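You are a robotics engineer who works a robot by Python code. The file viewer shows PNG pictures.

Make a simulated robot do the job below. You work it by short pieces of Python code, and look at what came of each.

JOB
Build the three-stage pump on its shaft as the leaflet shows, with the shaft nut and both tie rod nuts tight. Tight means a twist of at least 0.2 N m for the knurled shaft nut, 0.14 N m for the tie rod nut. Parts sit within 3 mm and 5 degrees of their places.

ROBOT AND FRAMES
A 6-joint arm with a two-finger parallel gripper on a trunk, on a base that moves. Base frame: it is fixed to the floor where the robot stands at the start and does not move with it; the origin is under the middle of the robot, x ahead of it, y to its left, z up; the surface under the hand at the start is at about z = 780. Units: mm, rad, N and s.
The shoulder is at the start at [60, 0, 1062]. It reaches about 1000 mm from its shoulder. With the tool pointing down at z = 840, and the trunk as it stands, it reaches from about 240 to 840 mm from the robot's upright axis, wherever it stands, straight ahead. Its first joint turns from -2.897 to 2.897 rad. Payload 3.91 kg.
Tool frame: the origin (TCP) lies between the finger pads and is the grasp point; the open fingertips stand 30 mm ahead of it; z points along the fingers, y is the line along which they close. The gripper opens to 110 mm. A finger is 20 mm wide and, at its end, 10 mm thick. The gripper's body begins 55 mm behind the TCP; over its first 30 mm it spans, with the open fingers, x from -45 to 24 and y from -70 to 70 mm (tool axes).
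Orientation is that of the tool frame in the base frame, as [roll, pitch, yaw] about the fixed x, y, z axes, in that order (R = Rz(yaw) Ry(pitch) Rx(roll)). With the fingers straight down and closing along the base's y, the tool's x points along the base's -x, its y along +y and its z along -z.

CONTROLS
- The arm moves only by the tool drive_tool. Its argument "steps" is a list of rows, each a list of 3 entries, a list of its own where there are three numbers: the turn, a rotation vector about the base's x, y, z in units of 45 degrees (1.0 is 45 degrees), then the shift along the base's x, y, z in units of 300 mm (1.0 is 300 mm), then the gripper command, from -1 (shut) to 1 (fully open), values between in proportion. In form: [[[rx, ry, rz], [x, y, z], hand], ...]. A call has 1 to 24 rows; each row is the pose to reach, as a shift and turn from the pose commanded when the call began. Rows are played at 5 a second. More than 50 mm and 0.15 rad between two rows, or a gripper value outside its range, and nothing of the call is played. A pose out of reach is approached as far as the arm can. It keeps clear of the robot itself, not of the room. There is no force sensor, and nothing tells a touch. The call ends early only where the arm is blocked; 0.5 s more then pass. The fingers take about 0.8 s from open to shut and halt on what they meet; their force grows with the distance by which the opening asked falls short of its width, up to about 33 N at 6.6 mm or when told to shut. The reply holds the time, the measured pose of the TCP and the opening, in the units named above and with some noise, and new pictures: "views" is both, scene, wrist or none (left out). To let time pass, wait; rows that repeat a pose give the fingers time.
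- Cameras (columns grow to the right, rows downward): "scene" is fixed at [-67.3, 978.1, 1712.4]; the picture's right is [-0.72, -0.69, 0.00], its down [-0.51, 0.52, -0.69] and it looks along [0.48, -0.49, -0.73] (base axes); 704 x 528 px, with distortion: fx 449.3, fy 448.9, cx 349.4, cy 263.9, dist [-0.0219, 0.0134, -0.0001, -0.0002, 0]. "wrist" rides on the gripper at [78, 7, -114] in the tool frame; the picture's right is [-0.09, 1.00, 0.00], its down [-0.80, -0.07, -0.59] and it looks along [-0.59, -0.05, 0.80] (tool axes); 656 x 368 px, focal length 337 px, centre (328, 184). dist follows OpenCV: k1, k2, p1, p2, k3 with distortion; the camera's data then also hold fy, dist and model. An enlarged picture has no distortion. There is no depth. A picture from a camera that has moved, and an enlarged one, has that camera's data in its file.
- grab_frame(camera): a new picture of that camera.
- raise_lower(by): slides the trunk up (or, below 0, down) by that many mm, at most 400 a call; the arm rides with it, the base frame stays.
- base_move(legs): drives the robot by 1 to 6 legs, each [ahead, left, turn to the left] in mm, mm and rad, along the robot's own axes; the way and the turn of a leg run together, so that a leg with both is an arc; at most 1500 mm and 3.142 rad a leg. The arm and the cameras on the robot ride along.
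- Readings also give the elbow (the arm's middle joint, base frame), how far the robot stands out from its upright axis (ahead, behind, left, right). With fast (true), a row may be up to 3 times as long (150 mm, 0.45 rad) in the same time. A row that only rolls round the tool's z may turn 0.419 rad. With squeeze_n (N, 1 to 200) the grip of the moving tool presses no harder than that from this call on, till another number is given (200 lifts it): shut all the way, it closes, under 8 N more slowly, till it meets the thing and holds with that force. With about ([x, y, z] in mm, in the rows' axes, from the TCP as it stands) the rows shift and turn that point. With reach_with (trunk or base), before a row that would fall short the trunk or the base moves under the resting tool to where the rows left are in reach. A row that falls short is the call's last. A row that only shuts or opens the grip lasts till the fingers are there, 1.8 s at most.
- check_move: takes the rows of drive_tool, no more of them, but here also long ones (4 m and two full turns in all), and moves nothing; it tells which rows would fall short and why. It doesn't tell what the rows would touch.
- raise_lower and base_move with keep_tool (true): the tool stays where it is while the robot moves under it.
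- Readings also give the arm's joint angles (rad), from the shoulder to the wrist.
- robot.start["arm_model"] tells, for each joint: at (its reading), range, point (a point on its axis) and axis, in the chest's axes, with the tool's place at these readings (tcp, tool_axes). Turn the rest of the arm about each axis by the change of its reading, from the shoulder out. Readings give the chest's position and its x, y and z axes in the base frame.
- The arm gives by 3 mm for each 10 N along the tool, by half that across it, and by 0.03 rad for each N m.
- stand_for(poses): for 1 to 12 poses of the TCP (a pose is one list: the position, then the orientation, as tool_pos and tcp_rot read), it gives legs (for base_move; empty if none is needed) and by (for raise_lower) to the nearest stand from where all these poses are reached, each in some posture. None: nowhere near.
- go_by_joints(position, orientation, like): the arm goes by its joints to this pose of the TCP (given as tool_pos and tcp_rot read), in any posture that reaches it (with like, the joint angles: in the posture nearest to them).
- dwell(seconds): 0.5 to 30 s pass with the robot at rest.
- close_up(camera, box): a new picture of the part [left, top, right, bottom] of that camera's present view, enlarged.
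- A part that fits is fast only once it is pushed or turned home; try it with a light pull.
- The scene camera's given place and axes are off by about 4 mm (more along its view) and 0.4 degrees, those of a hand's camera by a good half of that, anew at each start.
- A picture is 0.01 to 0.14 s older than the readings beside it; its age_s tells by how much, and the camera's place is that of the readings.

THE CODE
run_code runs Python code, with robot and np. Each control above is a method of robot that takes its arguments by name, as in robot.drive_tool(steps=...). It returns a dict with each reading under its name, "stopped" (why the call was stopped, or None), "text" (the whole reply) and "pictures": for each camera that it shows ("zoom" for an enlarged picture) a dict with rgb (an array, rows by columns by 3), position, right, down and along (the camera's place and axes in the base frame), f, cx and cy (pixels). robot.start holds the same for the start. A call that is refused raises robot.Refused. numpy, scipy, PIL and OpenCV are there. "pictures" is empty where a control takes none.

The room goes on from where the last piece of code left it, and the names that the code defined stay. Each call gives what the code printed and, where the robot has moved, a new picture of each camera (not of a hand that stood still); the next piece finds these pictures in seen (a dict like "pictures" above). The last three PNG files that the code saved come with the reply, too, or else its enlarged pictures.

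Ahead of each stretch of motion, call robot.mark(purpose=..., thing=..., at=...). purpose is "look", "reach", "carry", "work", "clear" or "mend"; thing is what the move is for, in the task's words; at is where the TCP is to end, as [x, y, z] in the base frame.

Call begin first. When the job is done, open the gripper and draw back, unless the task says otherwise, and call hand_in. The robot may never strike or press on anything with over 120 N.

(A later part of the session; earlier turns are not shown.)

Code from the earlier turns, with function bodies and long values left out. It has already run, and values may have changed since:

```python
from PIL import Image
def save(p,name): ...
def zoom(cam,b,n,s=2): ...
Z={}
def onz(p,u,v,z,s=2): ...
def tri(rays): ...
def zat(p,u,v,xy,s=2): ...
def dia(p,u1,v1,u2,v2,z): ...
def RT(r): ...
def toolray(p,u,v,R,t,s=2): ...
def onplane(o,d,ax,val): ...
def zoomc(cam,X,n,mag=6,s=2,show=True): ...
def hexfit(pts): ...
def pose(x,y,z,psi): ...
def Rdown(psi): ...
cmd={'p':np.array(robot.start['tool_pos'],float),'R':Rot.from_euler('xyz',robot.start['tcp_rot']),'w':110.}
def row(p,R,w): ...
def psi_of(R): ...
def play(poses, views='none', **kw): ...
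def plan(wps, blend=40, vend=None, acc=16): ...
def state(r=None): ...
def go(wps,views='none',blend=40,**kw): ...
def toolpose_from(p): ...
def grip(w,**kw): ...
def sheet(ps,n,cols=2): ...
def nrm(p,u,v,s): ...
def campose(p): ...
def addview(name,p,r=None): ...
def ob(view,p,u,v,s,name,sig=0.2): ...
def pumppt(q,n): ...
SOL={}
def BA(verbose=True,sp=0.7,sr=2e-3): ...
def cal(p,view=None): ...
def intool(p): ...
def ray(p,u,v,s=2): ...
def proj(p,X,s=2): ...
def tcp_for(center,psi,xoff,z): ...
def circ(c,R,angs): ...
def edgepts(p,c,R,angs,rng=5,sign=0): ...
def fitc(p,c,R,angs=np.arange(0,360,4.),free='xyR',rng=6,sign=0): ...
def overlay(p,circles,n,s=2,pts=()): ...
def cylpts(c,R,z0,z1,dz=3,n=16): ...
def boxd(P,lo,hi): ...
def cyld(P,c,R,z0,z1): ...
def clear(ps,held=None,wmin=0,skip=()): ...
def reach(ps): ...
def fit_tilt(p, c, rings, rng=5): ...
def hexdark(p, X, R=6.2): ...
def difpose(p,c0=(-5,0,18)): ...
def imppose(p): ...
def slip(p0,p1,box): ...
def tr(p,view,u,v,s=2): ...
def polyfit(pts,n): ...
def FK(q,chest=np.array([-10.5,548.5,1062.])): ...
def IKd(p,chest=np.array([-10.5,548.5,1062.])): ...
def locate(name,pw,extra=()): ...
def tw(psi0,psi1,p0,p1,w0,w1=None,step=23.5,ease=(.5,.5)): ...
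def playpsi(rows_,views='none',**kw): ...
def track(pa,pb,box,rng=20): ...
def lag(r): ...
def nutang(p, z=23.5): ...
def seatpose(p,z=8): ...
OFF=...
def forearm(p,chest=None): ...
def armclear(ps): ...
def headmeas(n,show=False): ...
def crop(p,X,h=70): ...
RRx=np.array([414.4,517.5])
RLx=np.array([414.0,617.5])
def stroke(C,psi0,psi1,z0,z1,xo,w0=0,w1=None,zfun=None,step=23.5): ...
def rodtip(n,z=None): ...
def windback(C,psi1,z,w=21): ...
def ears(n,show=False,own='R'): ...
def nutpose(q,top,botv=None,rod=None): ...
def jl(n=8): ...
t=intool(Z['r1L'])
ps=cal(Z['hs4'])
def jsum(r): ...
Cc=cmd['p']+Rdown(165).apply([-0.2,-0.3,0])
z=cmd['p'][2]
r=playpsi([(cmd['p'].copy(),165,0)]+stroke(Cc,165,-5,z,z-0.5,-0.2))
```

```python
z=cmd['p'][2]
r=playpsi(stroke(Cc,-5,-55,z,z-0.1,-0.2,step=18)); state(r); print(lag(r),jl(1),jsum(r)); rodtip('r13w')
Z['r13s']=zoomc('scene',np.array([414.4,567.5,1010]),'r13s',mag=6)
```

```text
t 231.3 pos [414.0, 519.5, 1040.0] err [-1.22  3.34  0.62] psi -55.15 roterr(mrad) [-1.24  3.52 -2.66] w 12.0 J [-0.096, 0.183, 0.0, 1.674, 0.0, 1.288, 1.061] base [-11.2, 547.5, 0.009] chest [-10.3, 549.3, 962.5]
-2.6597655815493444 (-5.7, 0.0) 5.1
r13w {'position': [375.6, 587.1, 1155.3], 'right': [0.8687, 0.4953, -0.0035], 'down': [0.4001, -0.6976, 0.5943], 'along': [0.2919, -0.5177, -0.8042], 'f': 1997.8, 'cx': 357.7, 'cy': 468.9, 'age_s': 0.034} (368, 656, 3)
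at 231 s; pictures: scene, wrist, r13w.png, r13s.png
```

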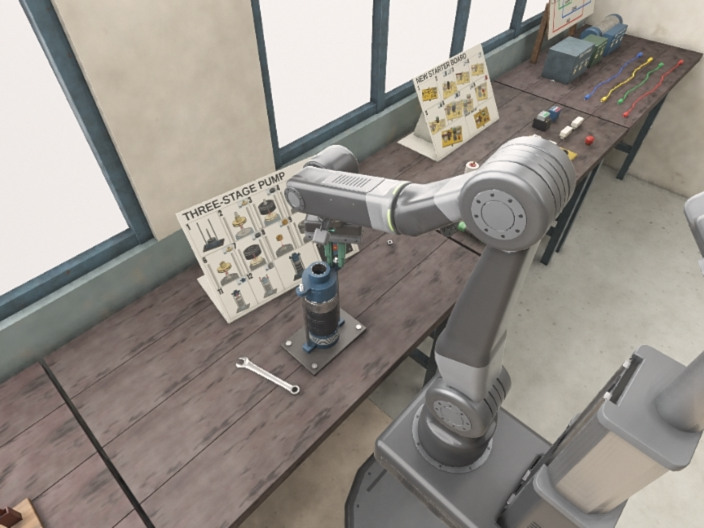

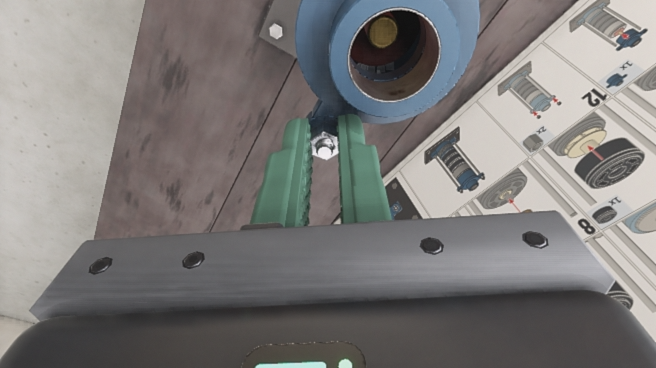

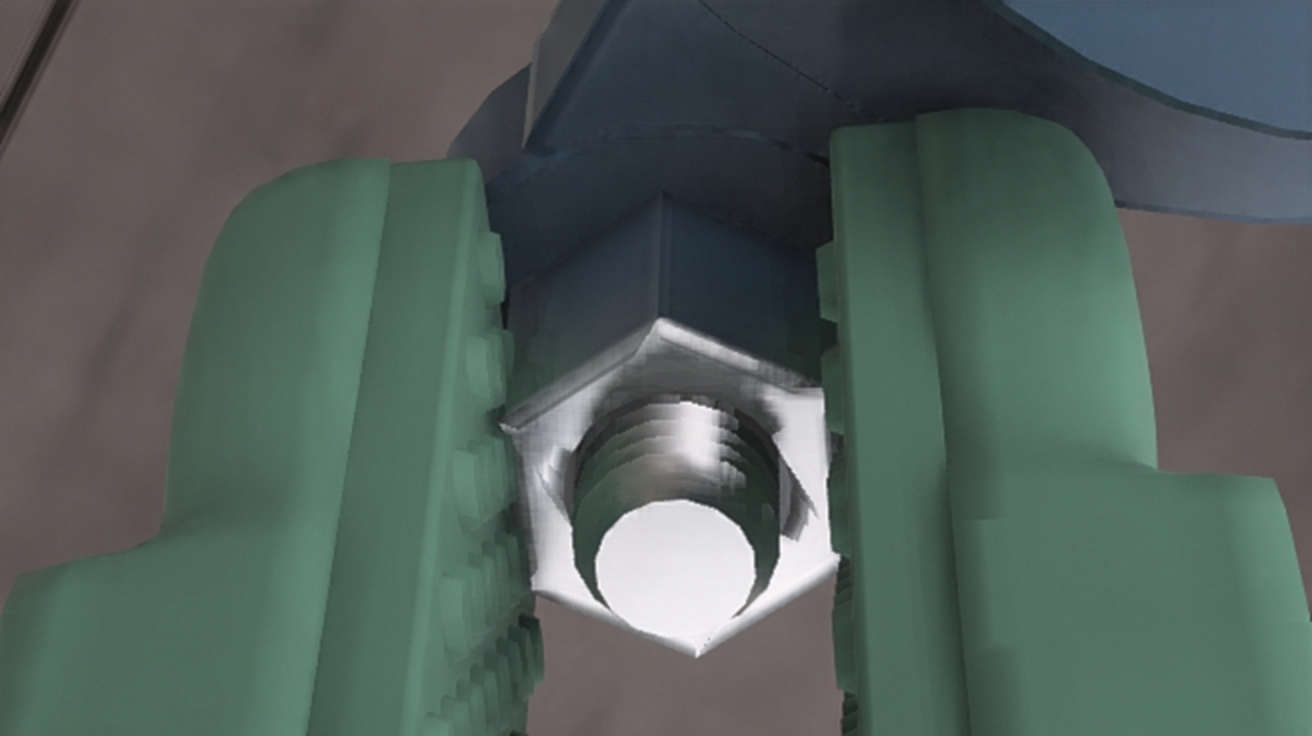

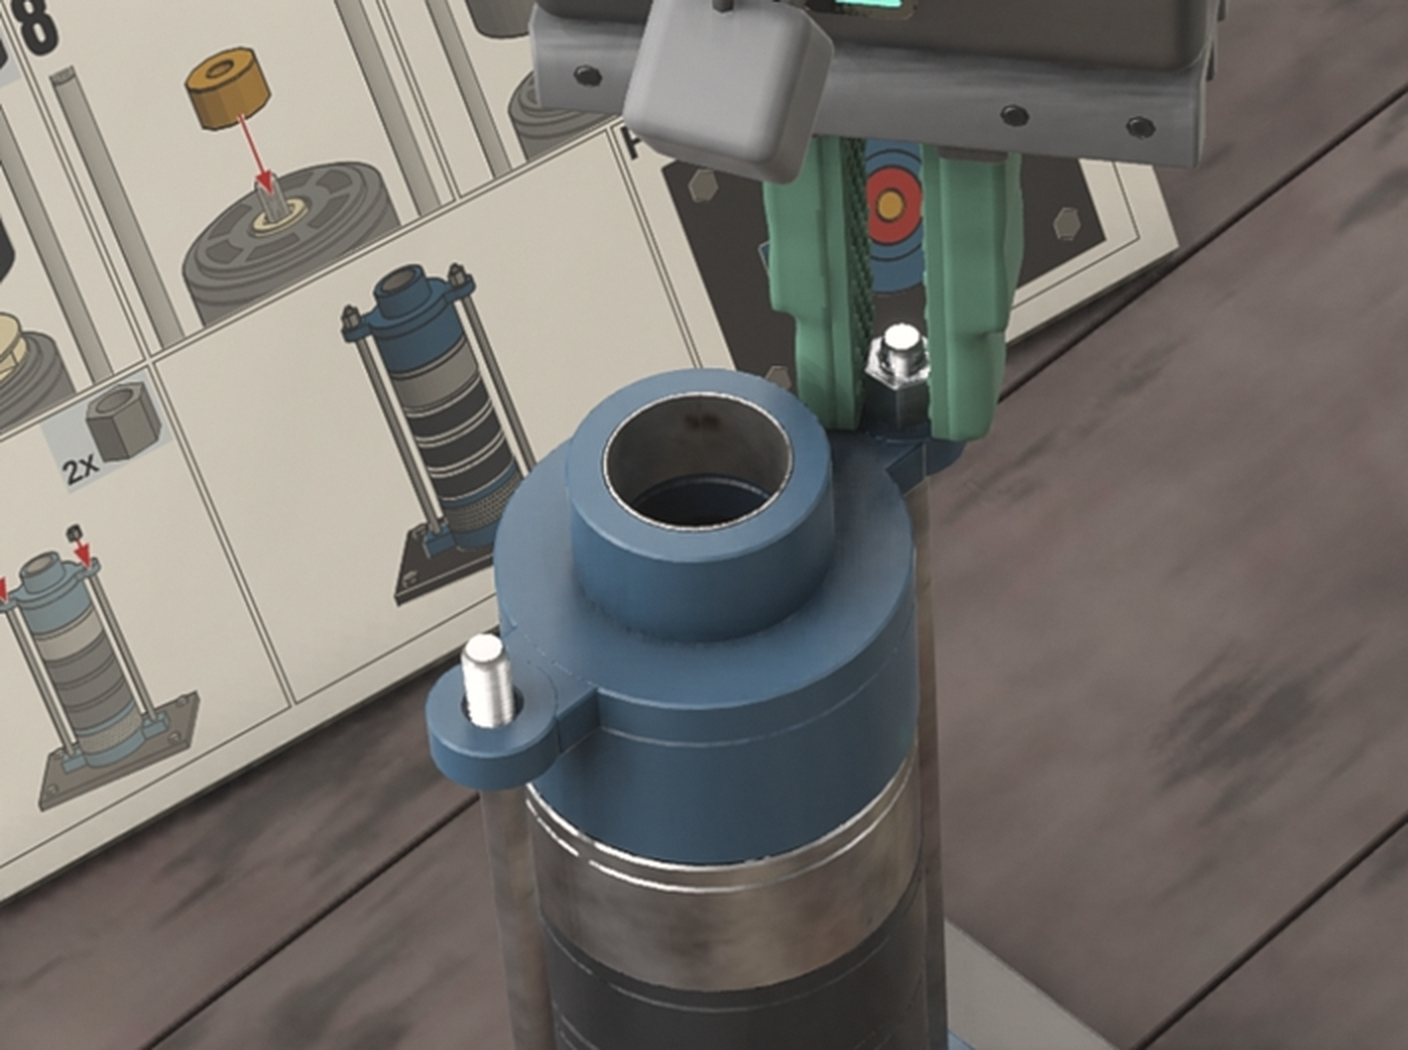

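```python
def headstate(q):
    p=cal(q); out=[]
    a=fitc(p,[414.4,618,1007.8],11,angs=np.r_[np.arange(-20,200,3.)],free='z',rng=8)[0]; a=fitc(p,a[:3],11,angs=np.arange(0,360,3.),free='xy',rng=4)
    b=fitc(p,[414.4,567.8,1030],15.9,free='xy',rng=8,sign=1)
    return a,b
for k in ('hs4','r1s','r9s','r11s','r13s'):
    p=cal(Z[k]); a=fitc(p,[414.4,618,1007.6],11,angs=np.arange(0,360,3.),free='xy',rng=6); b=fitc(p,[414.4,567.8,1030],15.9,free='xy',rng=6,sign=1); c=fitc(p,[414,617.6,1024.3],3,free='xy',rng=4,sign=-1); print(k,'earL',a[0][:2],a[1],'bore',b[0][:2],b[1],'rodL',c[0][:2],c[1])
X=[414-20,568+40,975]
Image.fromarray(np.vstack([crop(Z['hs4'],X,84),crop(Z['r13s'],X,84)])).save('cmp.png')
```

```text
hs4 earL [414.49 618.  ] 0.137 bore [414.26 567.93] 0.303 rodL [413.99 617.59] 0.057
r1s earL [414.39 618.26] 0.171 bore [414.47 568.06] 0.311 rodL [414.1  617.61] 0.048
r9s earL [414.27 618.29] 0.205 bore [414.53 568.12] 0.284 rodL [414.1  617.61] 0.054
r11s earL [414.37 618.26] 0.191 bore [414.54 568.12] 0.286 rodL [414.1  617.61] 0.051
r13s earL [414.87 617.32] 0.178 bore [414.69 567.1 ] 0.189 rodL [413.96 617.6 ] 0.053
at 231 s; pictures: cmp.png
```

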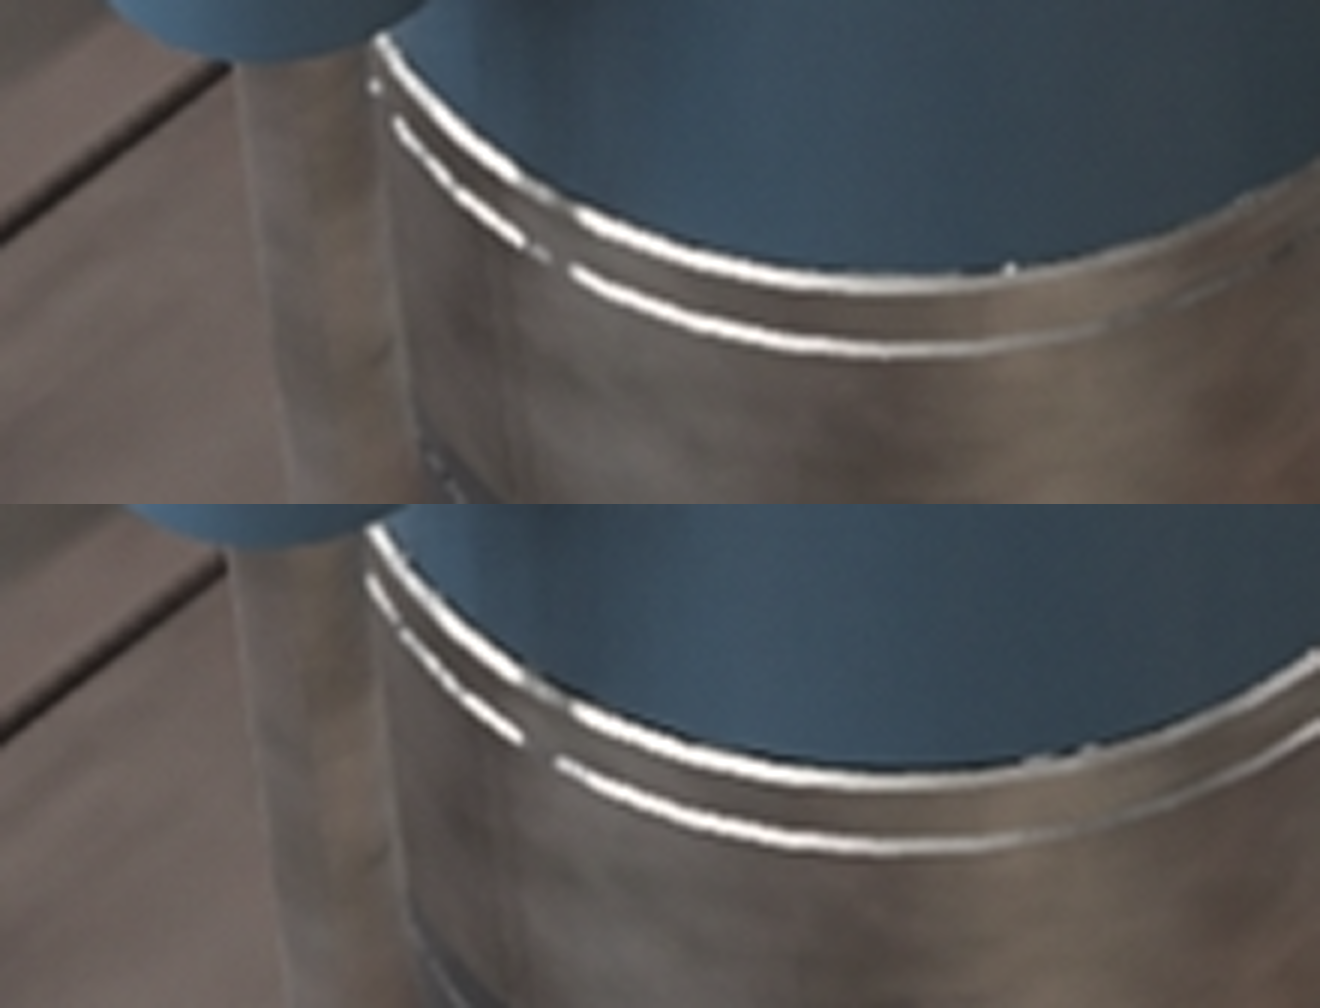

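```python
R1={'psi':-55,'C':Cc.copy(),'z':cmd['p'][2]}
p0=cmd['p'].copy(); N2=np.array([511.7,204.7])
OFFN=np.array([-0.6,0.5,1.2])
hov=np.array([*N2,837])-OFFN
saved=dict(cmd); cmd['w']=21.
wps=[dict(p=p0+[0,-2,48],b=22),dict(p=[495,260,1030],psi=45,w=28,b=120),dict(p=hov+[0,0,50],psi=85.4,w=30,b=35),dict(p=hov,v=25)]
ps=plan(wps); print(len(ps)); clear(ps,skip=('shaft',)); armclear(ps)
cmd.update(saved)
robot.mark(purpose='clear',thing='tie rod nut',at=(p0+OFF+[0,0,40]).tolist())
grip(21)
robot.mark(purpose='reach',thing='second tie rod nut',at=[*N2,810.5])
r=go(wps)
Z['n2w']=zoom('wrist',[268,90,378,152],'n2w')
Z['hs5']=zoomc('scene',np.array([414.1,575,1000]),'hs5',mag=6)
```

```text
23
{('rodR', 'finger'): (6.3, [415.0, 517.0, 1045.0]), ('head', 'finger'): (7.6, [415.0, 517.0, 1045.0])}
forearm axis to leaflet (np.float64(138.7), array([512., 204., 836.]), array([666., 271., 977.]))
grip 21.0 t 232.0
23 rows
t 237.7 pos [511.2, 206.6, 836.7] err [-1.1  2.4  0.9] psi 85.12 roterr(mrad) [ 2.29  3.42 -4.91] w 29.2 J [0.525, 0.864, 0.0, 1.281, 0.0, 1.0, -2.011] base [-11.2, 547.5, 0.009] chest [-10.8, 546.4, 962.2]
n2w {'position': [496.6, 128.8, 951.1], 'right': [-0.9855, 0.1699, 0.0024], 'down': [0.1382, 0.7927, 0.5938], 'along': [0.099, 0.5854, -0.8046], 'f': 1997.8, 'cx': 357.7, 'cy': 557.9, 'age_s': 0.038} (368, 656, 3)
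at 238 s; pictures: scene, wrist, n2w.png, hs5.png
```

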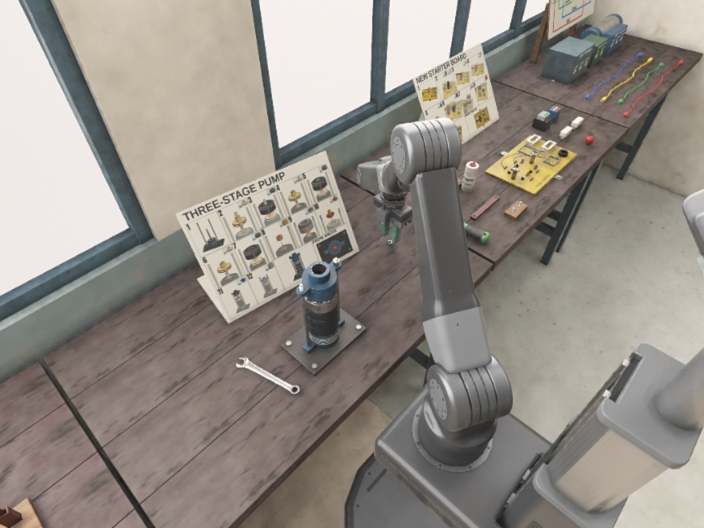

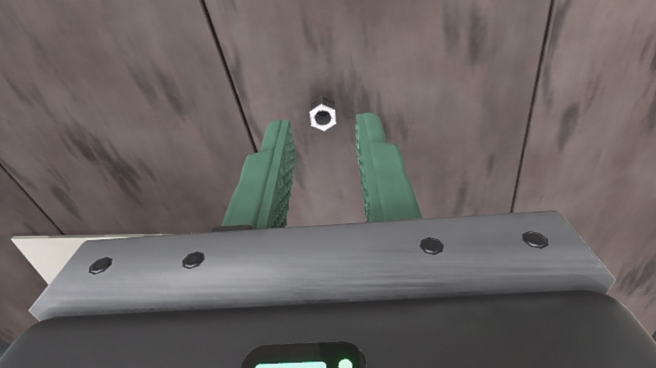

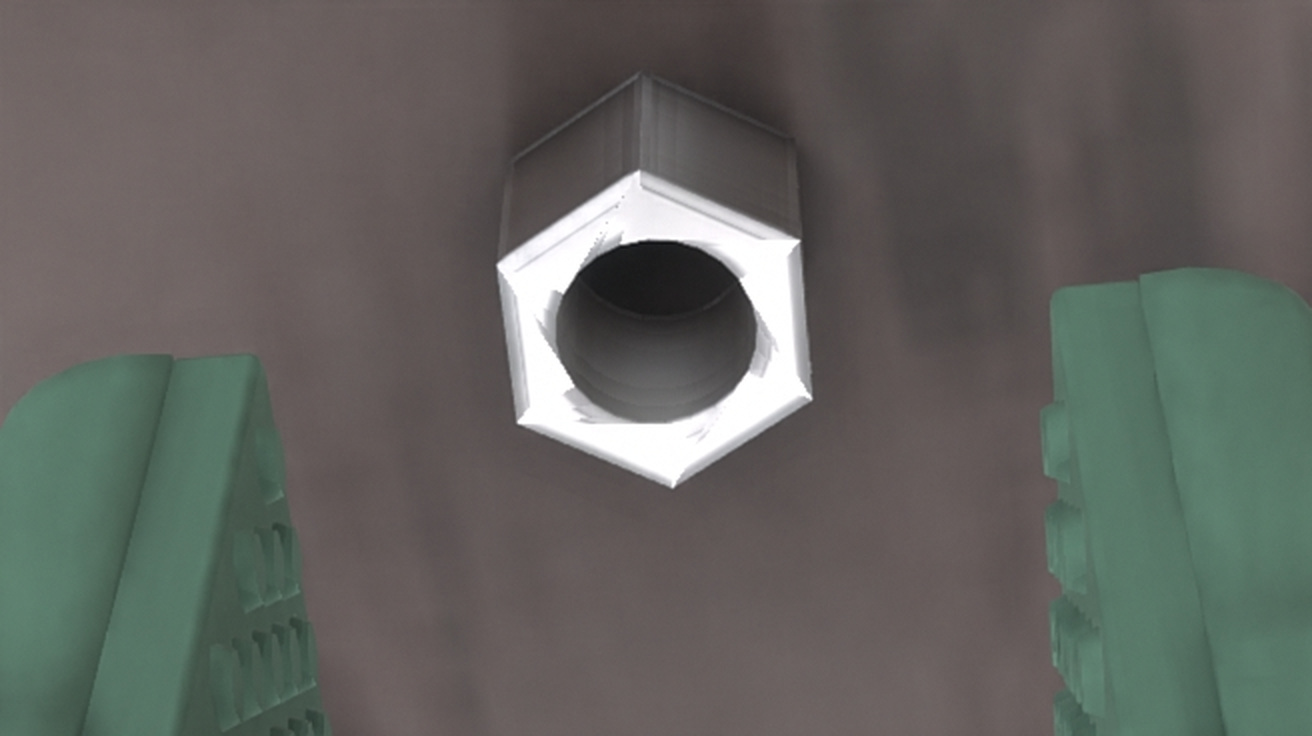

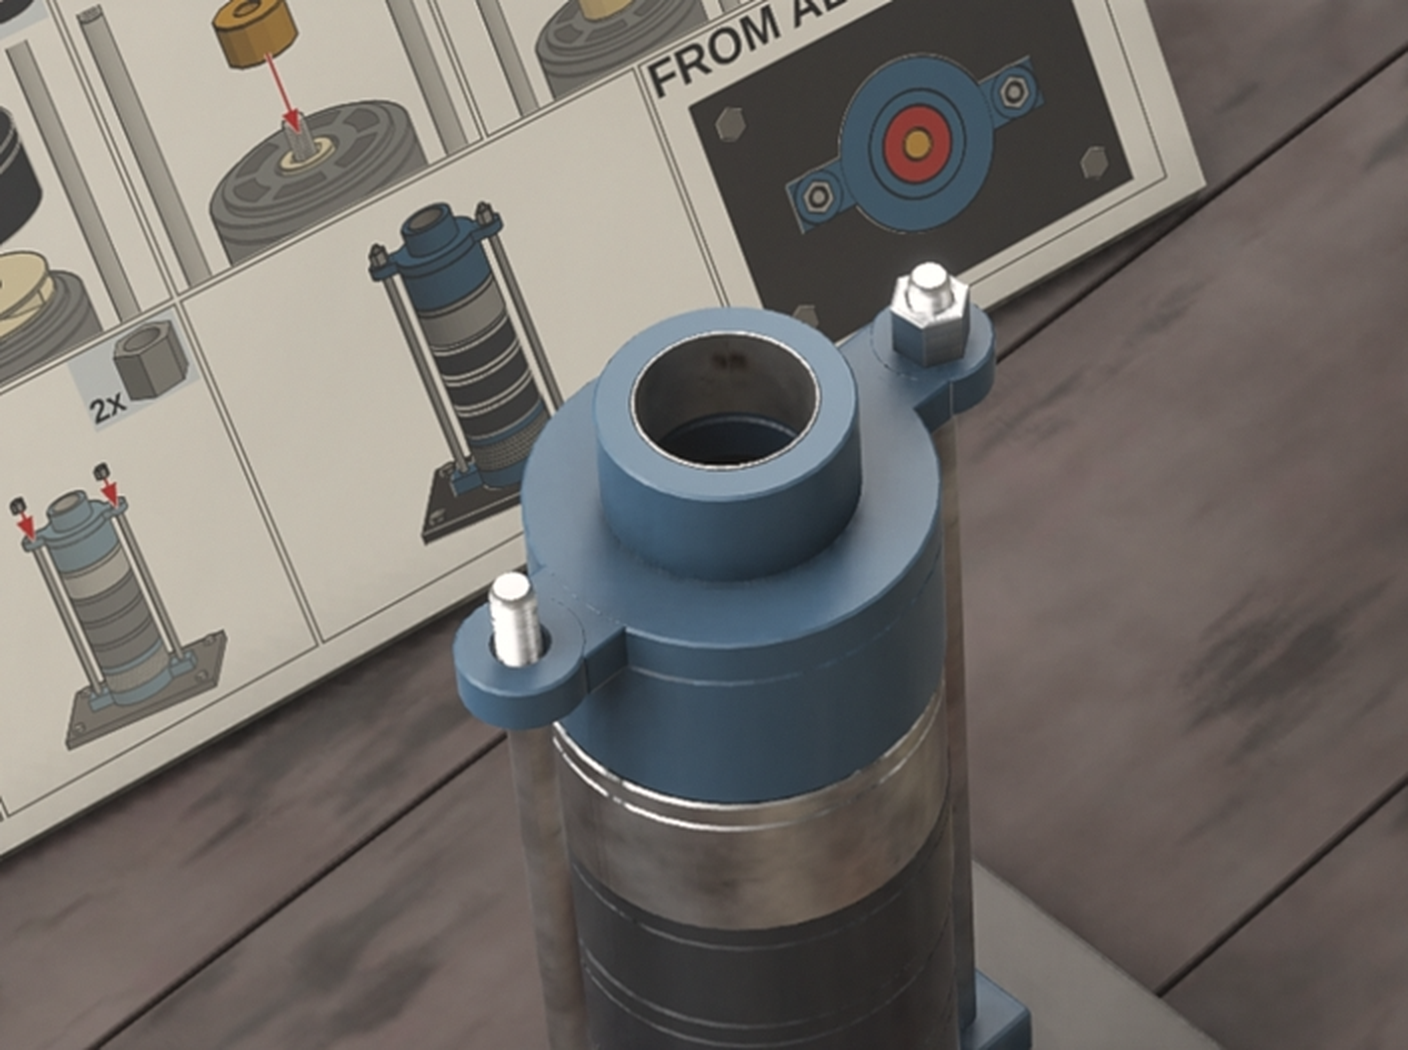

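```python
t=intool(Z['n2w']); top=[(496,265),(639,170),(801,239),(813,399),(673,489),(516,423)]
for z in (45,46,47,48): print(z,hexfit([onz(t,u,v,z) for u,v in top]))
for nm,box in dict(earL=(450,640,590,730),boss=(600,310,860,490),earR=(965,310,1000,410),skirt=(570,740,900,800),seatline=(600,890,900,945),d3line=(600,1000,900,1040),rodL=(485,565,540,600)).items():
    try: print(nm,track(Z['hs4'],Z['hs5'],box,rng=4))
    except Exception as e: print(nm,e)
X=[414-20,568+40,960]
Image.fromarray(np.vstack([crop(Z['hs4'],X,84),crop(Z['hs5'],X,84)])).save('cmp.png')
```

```text
45 (array([ 2.4 , -0.81]), np.float64(7.46), np.float64(59.9), np.float64(0.05))
46 (array([ 1.93, -0.87]), np.float64(7.5), np.float64(59.9), np.float64(0.05))
47 (array([ 1.46, -0.93]), np.float64(7.55), np.float64(59.9), np.float64(0.05))
48 (array([ 0.98, -0.99]), np.float64(7.6), np.float64(59.9), np.float64(0.05))
earL (array([ 0.28, -4.9 ]), 0.97)
boss (array([ 2.41, -4.29]), 0.98)
earR (array([ 2.36, -2.01]), 0.91)
skirt (array([ 0.43, -2.23]), 0.97)
seatline (array([-0.13, -1.45]), 0.99)
d3line (array([ 1.88, -0.22]), 0.96)
rodL (array([ 0.02, -0.06]), 0.99)
at 238 s; pictures: cmp.png
```

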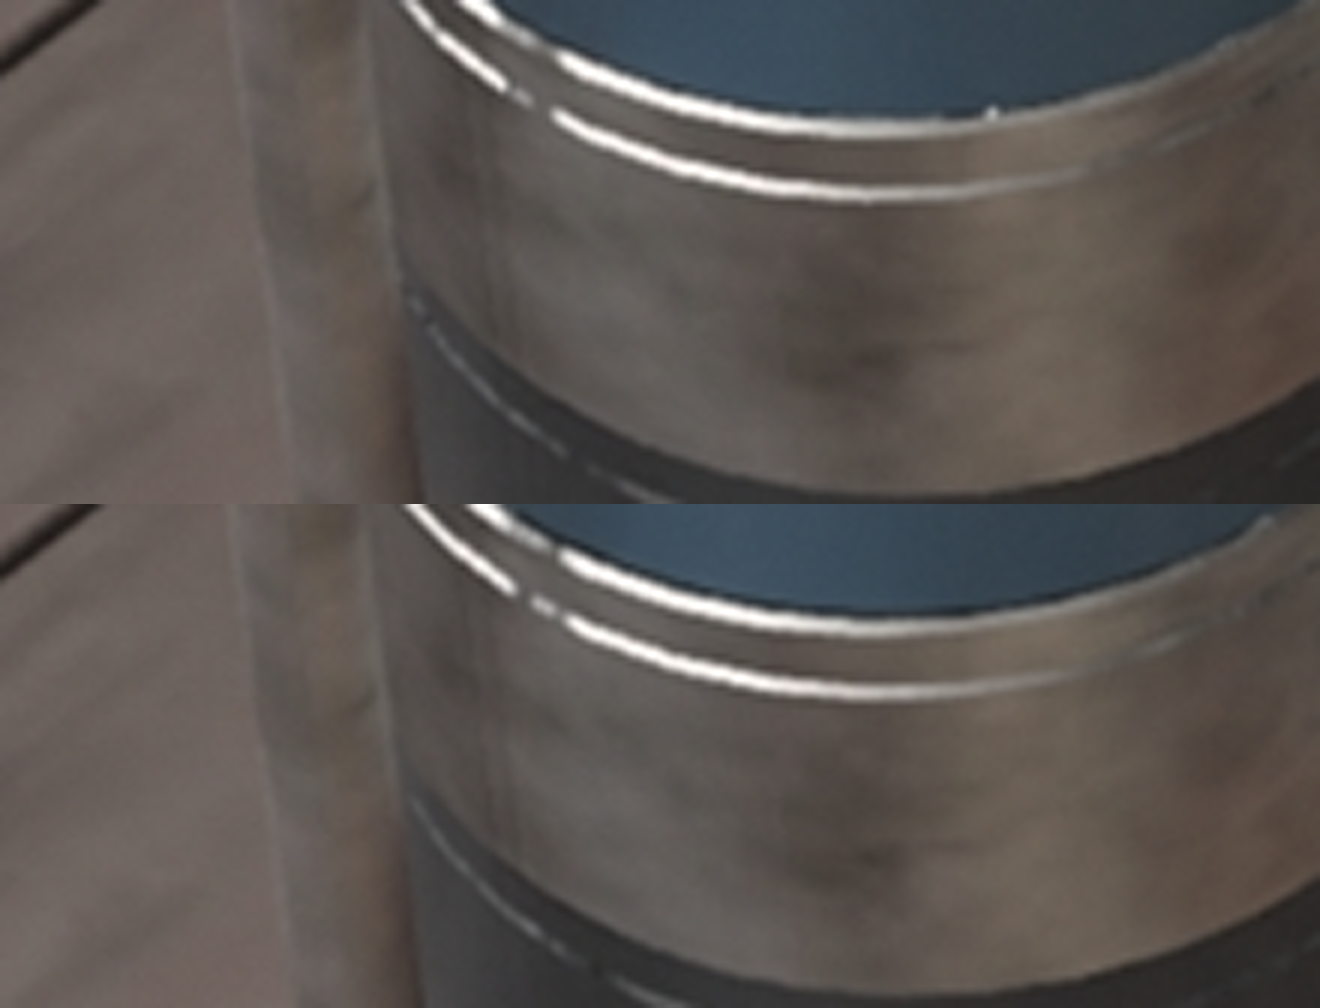

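```python
r=go([dict(p=cmd['p']+[0.6,-1.9,-24.8],w=24,v=14)])
r=grip(0)
Z['n2g']=zoom('wrist',[268,105,378,167],'n2g')
```

```text
3 rows
t 238.9 pos [510.1, 204.2, 813.6] err [-2.8  1.9  2.6] psi 85.12 roterr(mrad) [-2.12 -1.42 -4.92] w 24.2 J [0.527, 0.899, 0.0, 1.292, -0.003, 0.948, -2.011] base [-11.2, 547.5, 0.009] chest [-10.8, 546.4, 962.2]
grip 12.4 t 239.7
n2g {'position': [498.1, 127.6, 928.4], 'right': [-0.9854, 0.1703, 0.0008], 'down': [0.1375, 0.7923, 0.5945], 'along': [0.1006, 0.5859, -0.804], 'f': 1997.8, 'cx': 357.7, 'cy': 468.9, 'age_s': 0.045} (368, 656, 3)
at 240 s; pictures: scene, wrist, n2g.png
```

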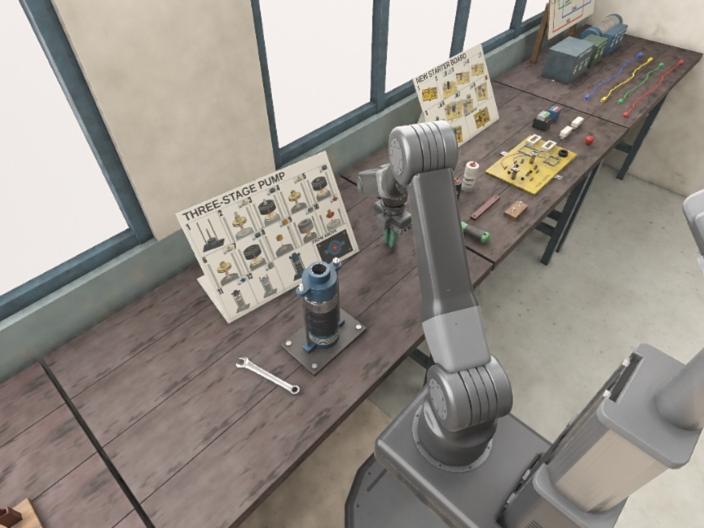

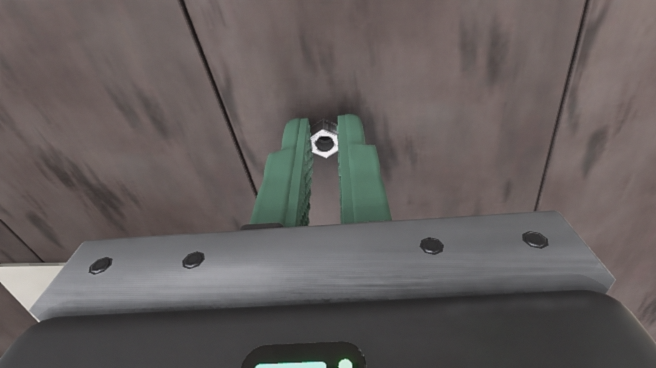

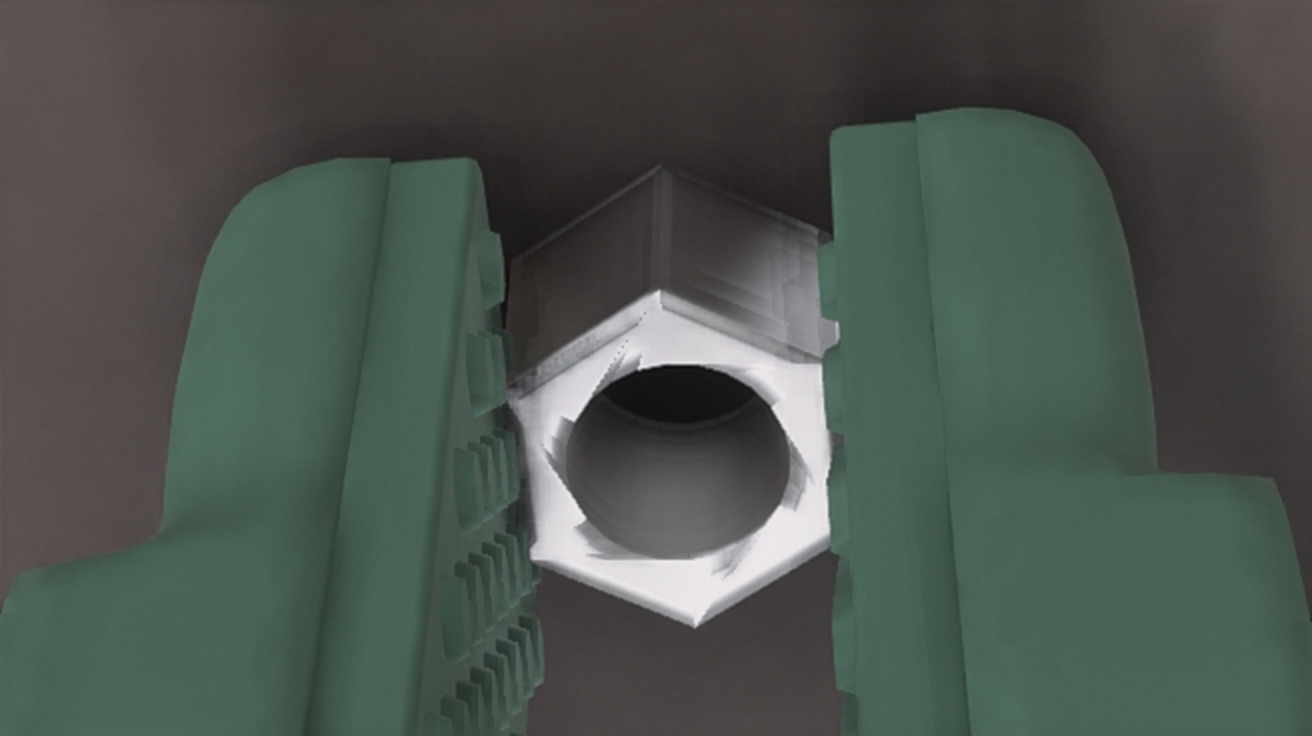

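```python
t=intool(Z['n2g']); f=fitc(t,[.8,0,21.2],4.35,free='xyz',rng=8,sign=1); print(f)
a=onz(t,660,288,21.2); b=onz(t,696,629,21.2); print(np.linalg.norm(a-b)); t1=intool(Z['n1g']); print(np.linalg.norm(onz(t1,655,280,21.2)-onz(t1,692,624,21.2)))
p0=cmd['p'].copy(); psiN=175; xo2=0.2
hov=tcp_for(RLx,psiN,xo2,1065)-np.array([-1.2,1.6,1.7]); print(hov)
wps=[dict(p=p0+[0,0,90],psi=90,b=60),dict(p=[455,440,1100],psi=150,b=110),dict(p=hov+[0,0,38],psi=psiN,b=25),dict(p=hov,v=14)]
ps=plan(wps); print(len(ps)); clear(ps,held=([.2,0],7.5,22,33.5),wmin=13,skip=('shaft',)); armclear(ps)
robot.mark(purpose='carry',thing='second tie rod nut',at=[*RLx,1046])
r=go(wps); cmd['psi']=psiN
Z['l1w']=zoom('wrist',[248,70,398,154],'l1w')
Z['l1s']=zoomc('scene',np.array([414.1,590,1020]),'l1s',mag=6)
```

```text
(array([-0.34,  0.03, 23.23,  4.35]), 0.016, 86)
14.962088880923579
15.06214612688825
[ 415.    615.92 1063.3 ]
18
{('rodL', 'finger'): (12.1, [415.0, 617.0, 1066.0]), ('rodL', 'held'): (8.4, [415.0, 617.0, 1066.0]), ('head', 'finger'): (11.6, [415.0, 617.0, 1066.0]), ('head', 'held'): (19.4, [415.0, 617.0, 1066.0])}
forearm axis to leaflet (np.float64(132.7), array([513., 202., 825.]), array([661., 272., 968.]))
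18 rows
t 243.8 pos [413.0, 619.4, 1067.7] err [-2.    3.48  4.4 ] psi 175.02 roterr(mrad) [ 0.59 -0.05  0.27] w 12.4 J [-0.363, 0.168, 0.0, 1.611, 0.002, 1.363, -2.69] base [-11.2, 547.5, 0.009] chest [-10.3, 548.4, 962.7]
l1w {'position': [490.6, 604.2, 1181.3], 'right': [-0.174, -0.9848, -0.0], 'down': [-0.7919, 0.14, 0.5942], 'along': [-0.5852, 0.1035, -0.8043], 'f': 1472.0, 'cx': 349.9, 'cy': 498.9, 'age_s': 0.041} (368, 656, 3)
at 244 s; pictures: scene, wrist, l1w.png, l1s.png
```

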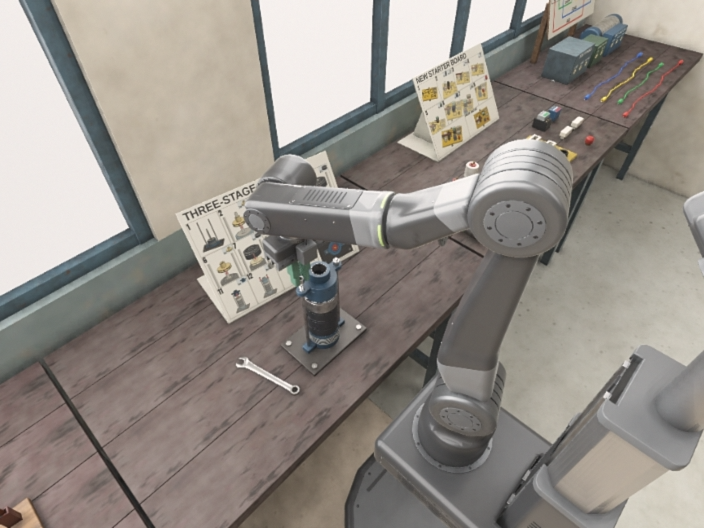

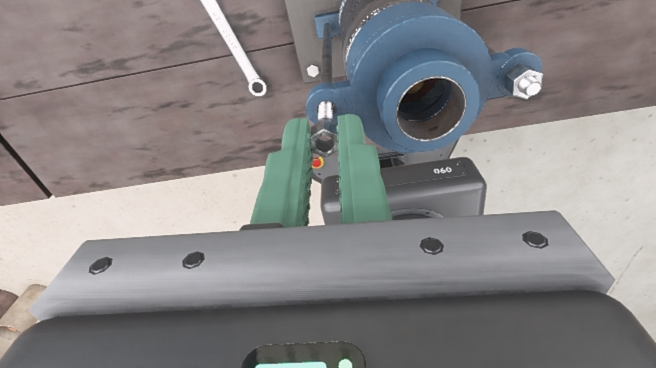

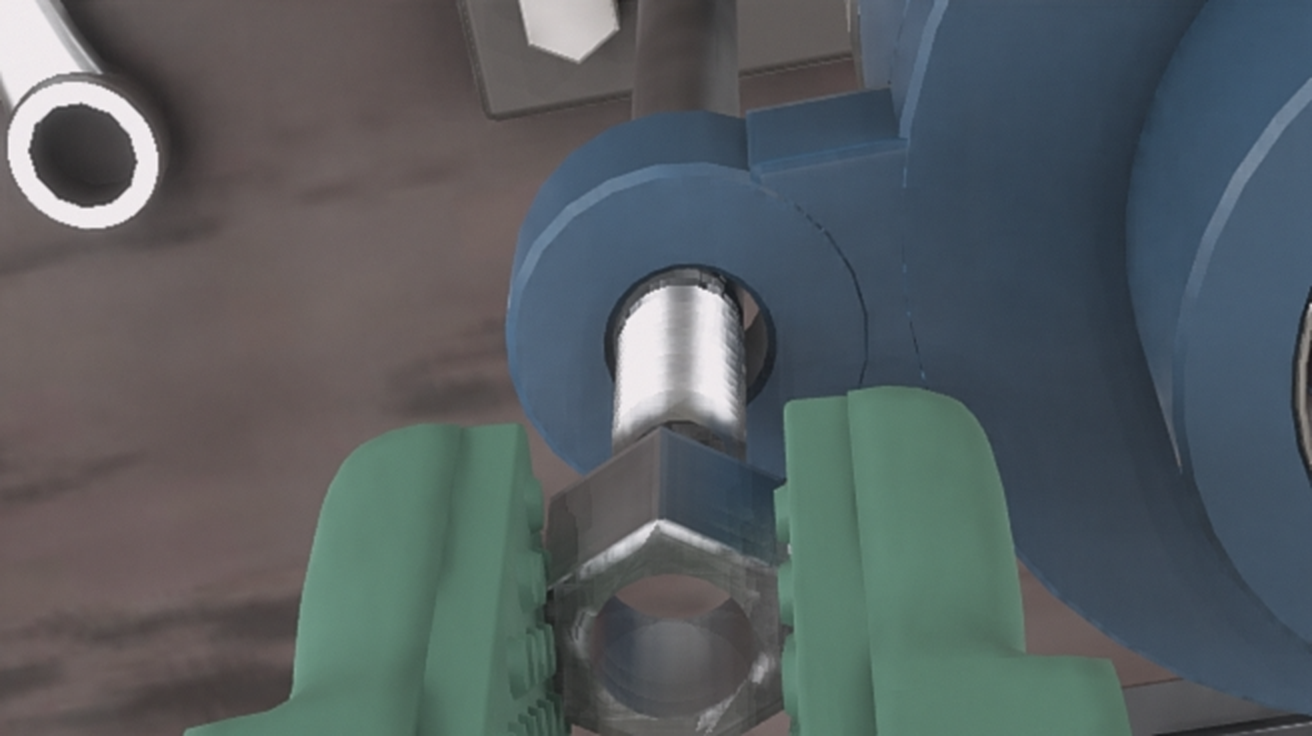

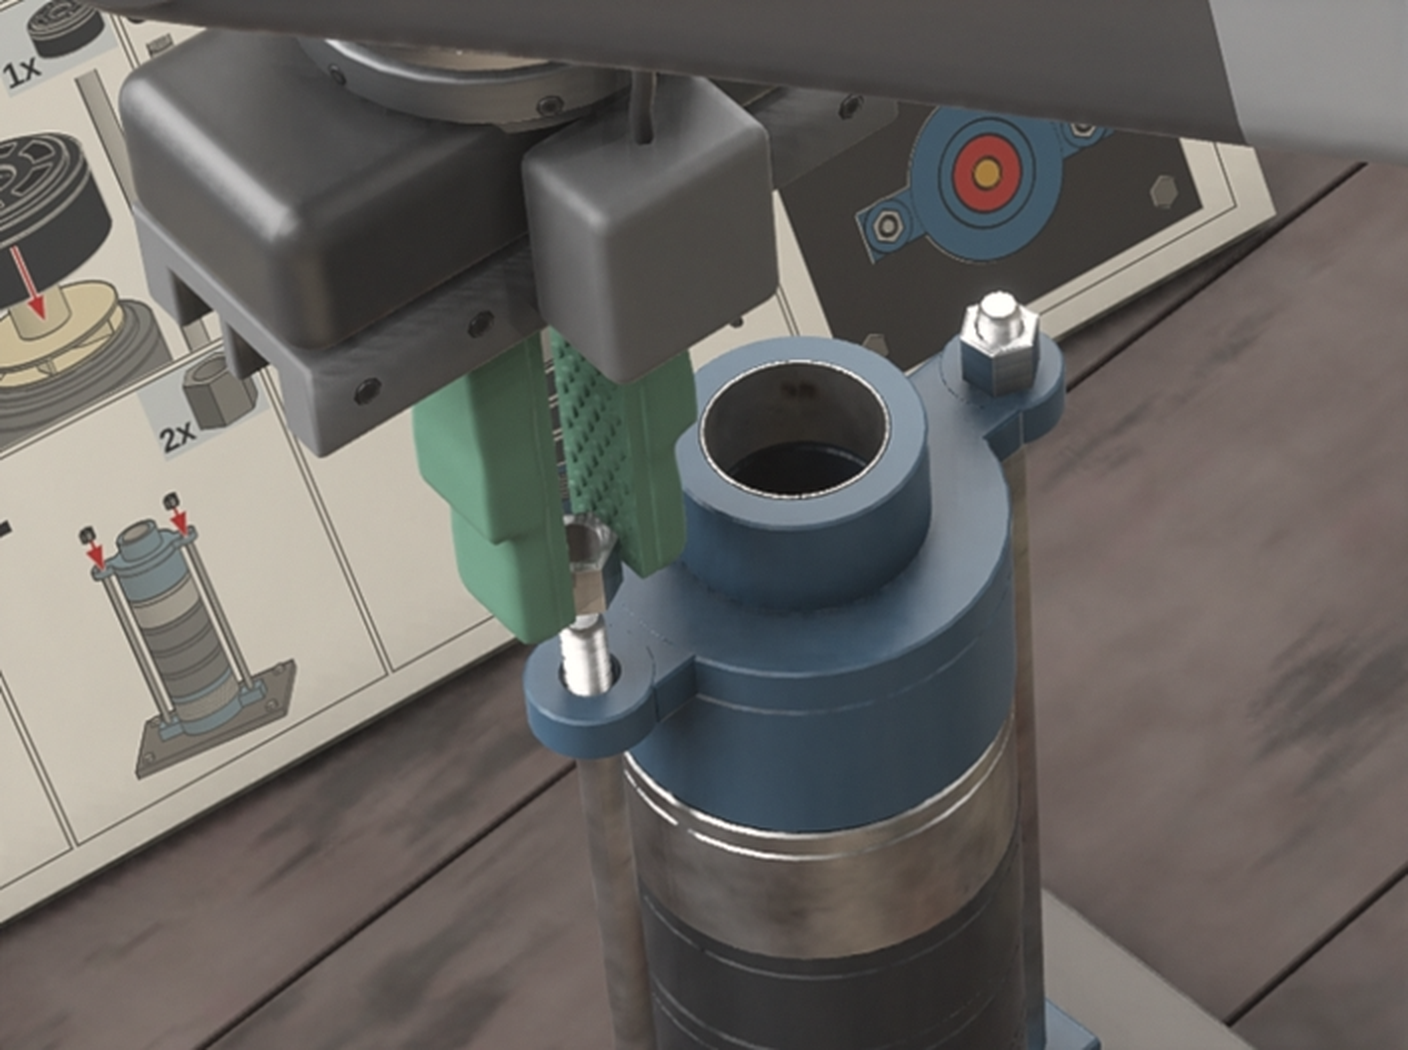

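```python
Z['l1R']=zoomc('wrist',np.array([*RRx,1020]),'l1R',mag=6); Z['l1L']=zoom('wrist',[270,85,380,147],'l1L')
f=robot.grab_frame(camera='wrist')['pictures']['wrist']; R,t=toolpose_from(f)
TR=R.inv().apply(np.array([*RRx,1024.3])-t); TL=R.inv().apply(np.array([*RLx,1024.3])-t); print(TR,TL)
a=fitc(intool(Z['l1R']),TR,2.97,free='xy',rng=20,sign=-1)[0]; a=fitc(intool(Z['l1R']),a[:3],2.97,free='xy',rng=4,sign=-1); print(a)
overlay(intool(Z['l1R']),[a[0]],'l1R')
overlay(intool(Z['l1L']),[],'l1L')
```

```text
l1L {'position': [490.6, 604.2, 1181.3], 'right': [-0.174, -0.9848, -0.0], 'down': [-0.7919, 0.14, 0.5942], 'along': [-0.5852, 0.1035, -0.8043], 'f': 1997.8, 'cx': 345.8, 'cy': 587.6, 'age_s': 0.041} (368, 656, 3)
[  9.3  100.51  42.81] [ 0.12  0.93 42.85]
(array([  9.57, 100.18,  42.81,   2.97]), 0.024, 89)
at 244 s; pictures: l1R.png, l1L.png
```

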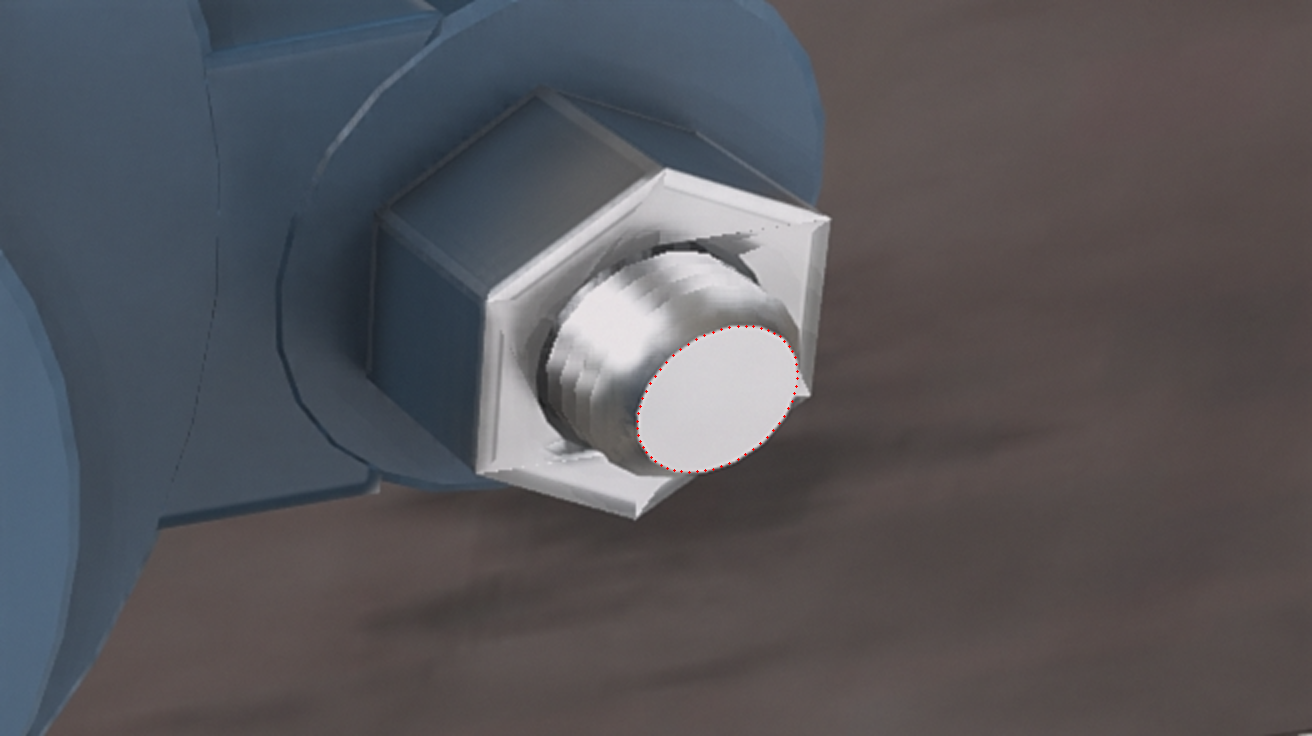

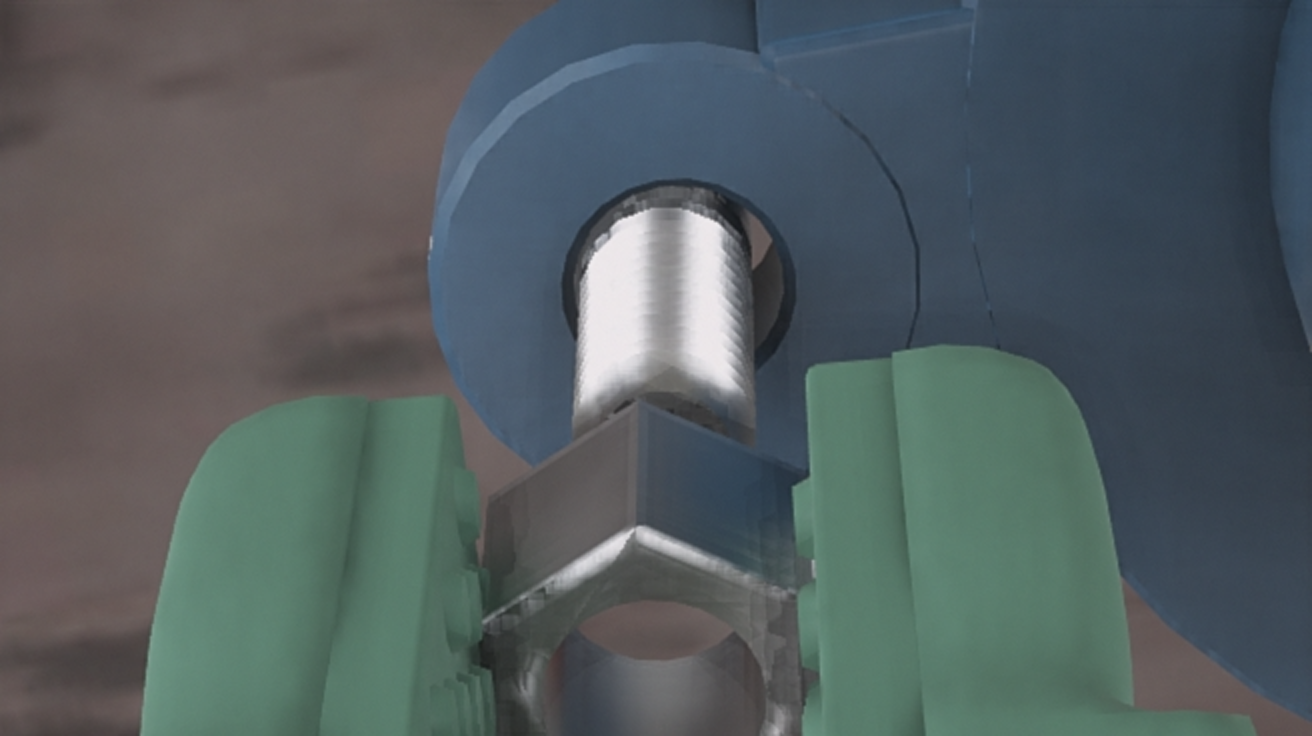

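```python
t=intool(Z['l1L']); Lf=onz(t,660,393,42.81)-[2.97,0,0]; Ly=onz(t,664,440,44)[1]; print(Lf,Ly)
Lf[1]=Ly; o=SOL['wc'][1]; s=100/np.linalg.norm(Lf-a[0][:3]); Lt=o+(Lf-o)*s; print('rod L tip in tool',Lt)
nutc=np.array([-0.1,0.03]); dlt=Rdown(175).apply([Lt[0]-nutc[0],Lt[1]-nutc[1],0]); print('shift',dlt, 'gap',Lt[2]-33.7)
```

```text
[ 0.33  0.47 42.81] 0.37582483777941533
rod L tip in tool [ 0.51  0.39 42.45]
shift [ 0.57 -0.42  0.  ] gap 8.748865171324681
at 244 s; pictures: none, as the robot has not moved
```

```python
p0=cmd['p'].copy()
r=go([dict(p=p0+[0.4,-0.4,-5],v=5,b=2),dict(p=p0+[0.4,-0.4,-12],v=4,b=0),dict(p=p0+[0.4,-0.4,-19.8],v=5)])
rodtip('l2w')
```

```text
5 rows
t 245.1 pos [415.4, 619.3, 1046.7] err [-0.    3.78  3.2 ] psi 175.02 roterr(mrad) [-1.59  0.14  0.27] w 12.4 J [-0.363, 0.187, 0.0, 1.649, 0.0, 1.306, -2.69] base [-11.2, 547.5, 0.009] chest [-10.2, 548.3, 962.8]
l2w {'position': [491.1, 604.9, 1160.7], 'right': [-0.1737, -0.9848, -0.0014], 'down': [-0.7923, 0.1389, 0.5941], 'along': [-0.5849, 0.1043, -0.8043], 'f': 1997.8, 'cx': 357.7, 'cy': 468.9, 'age_s': 0.046} (368, 656, 3)
at 245 s; pictures: scene, wrist, l2w.png
```

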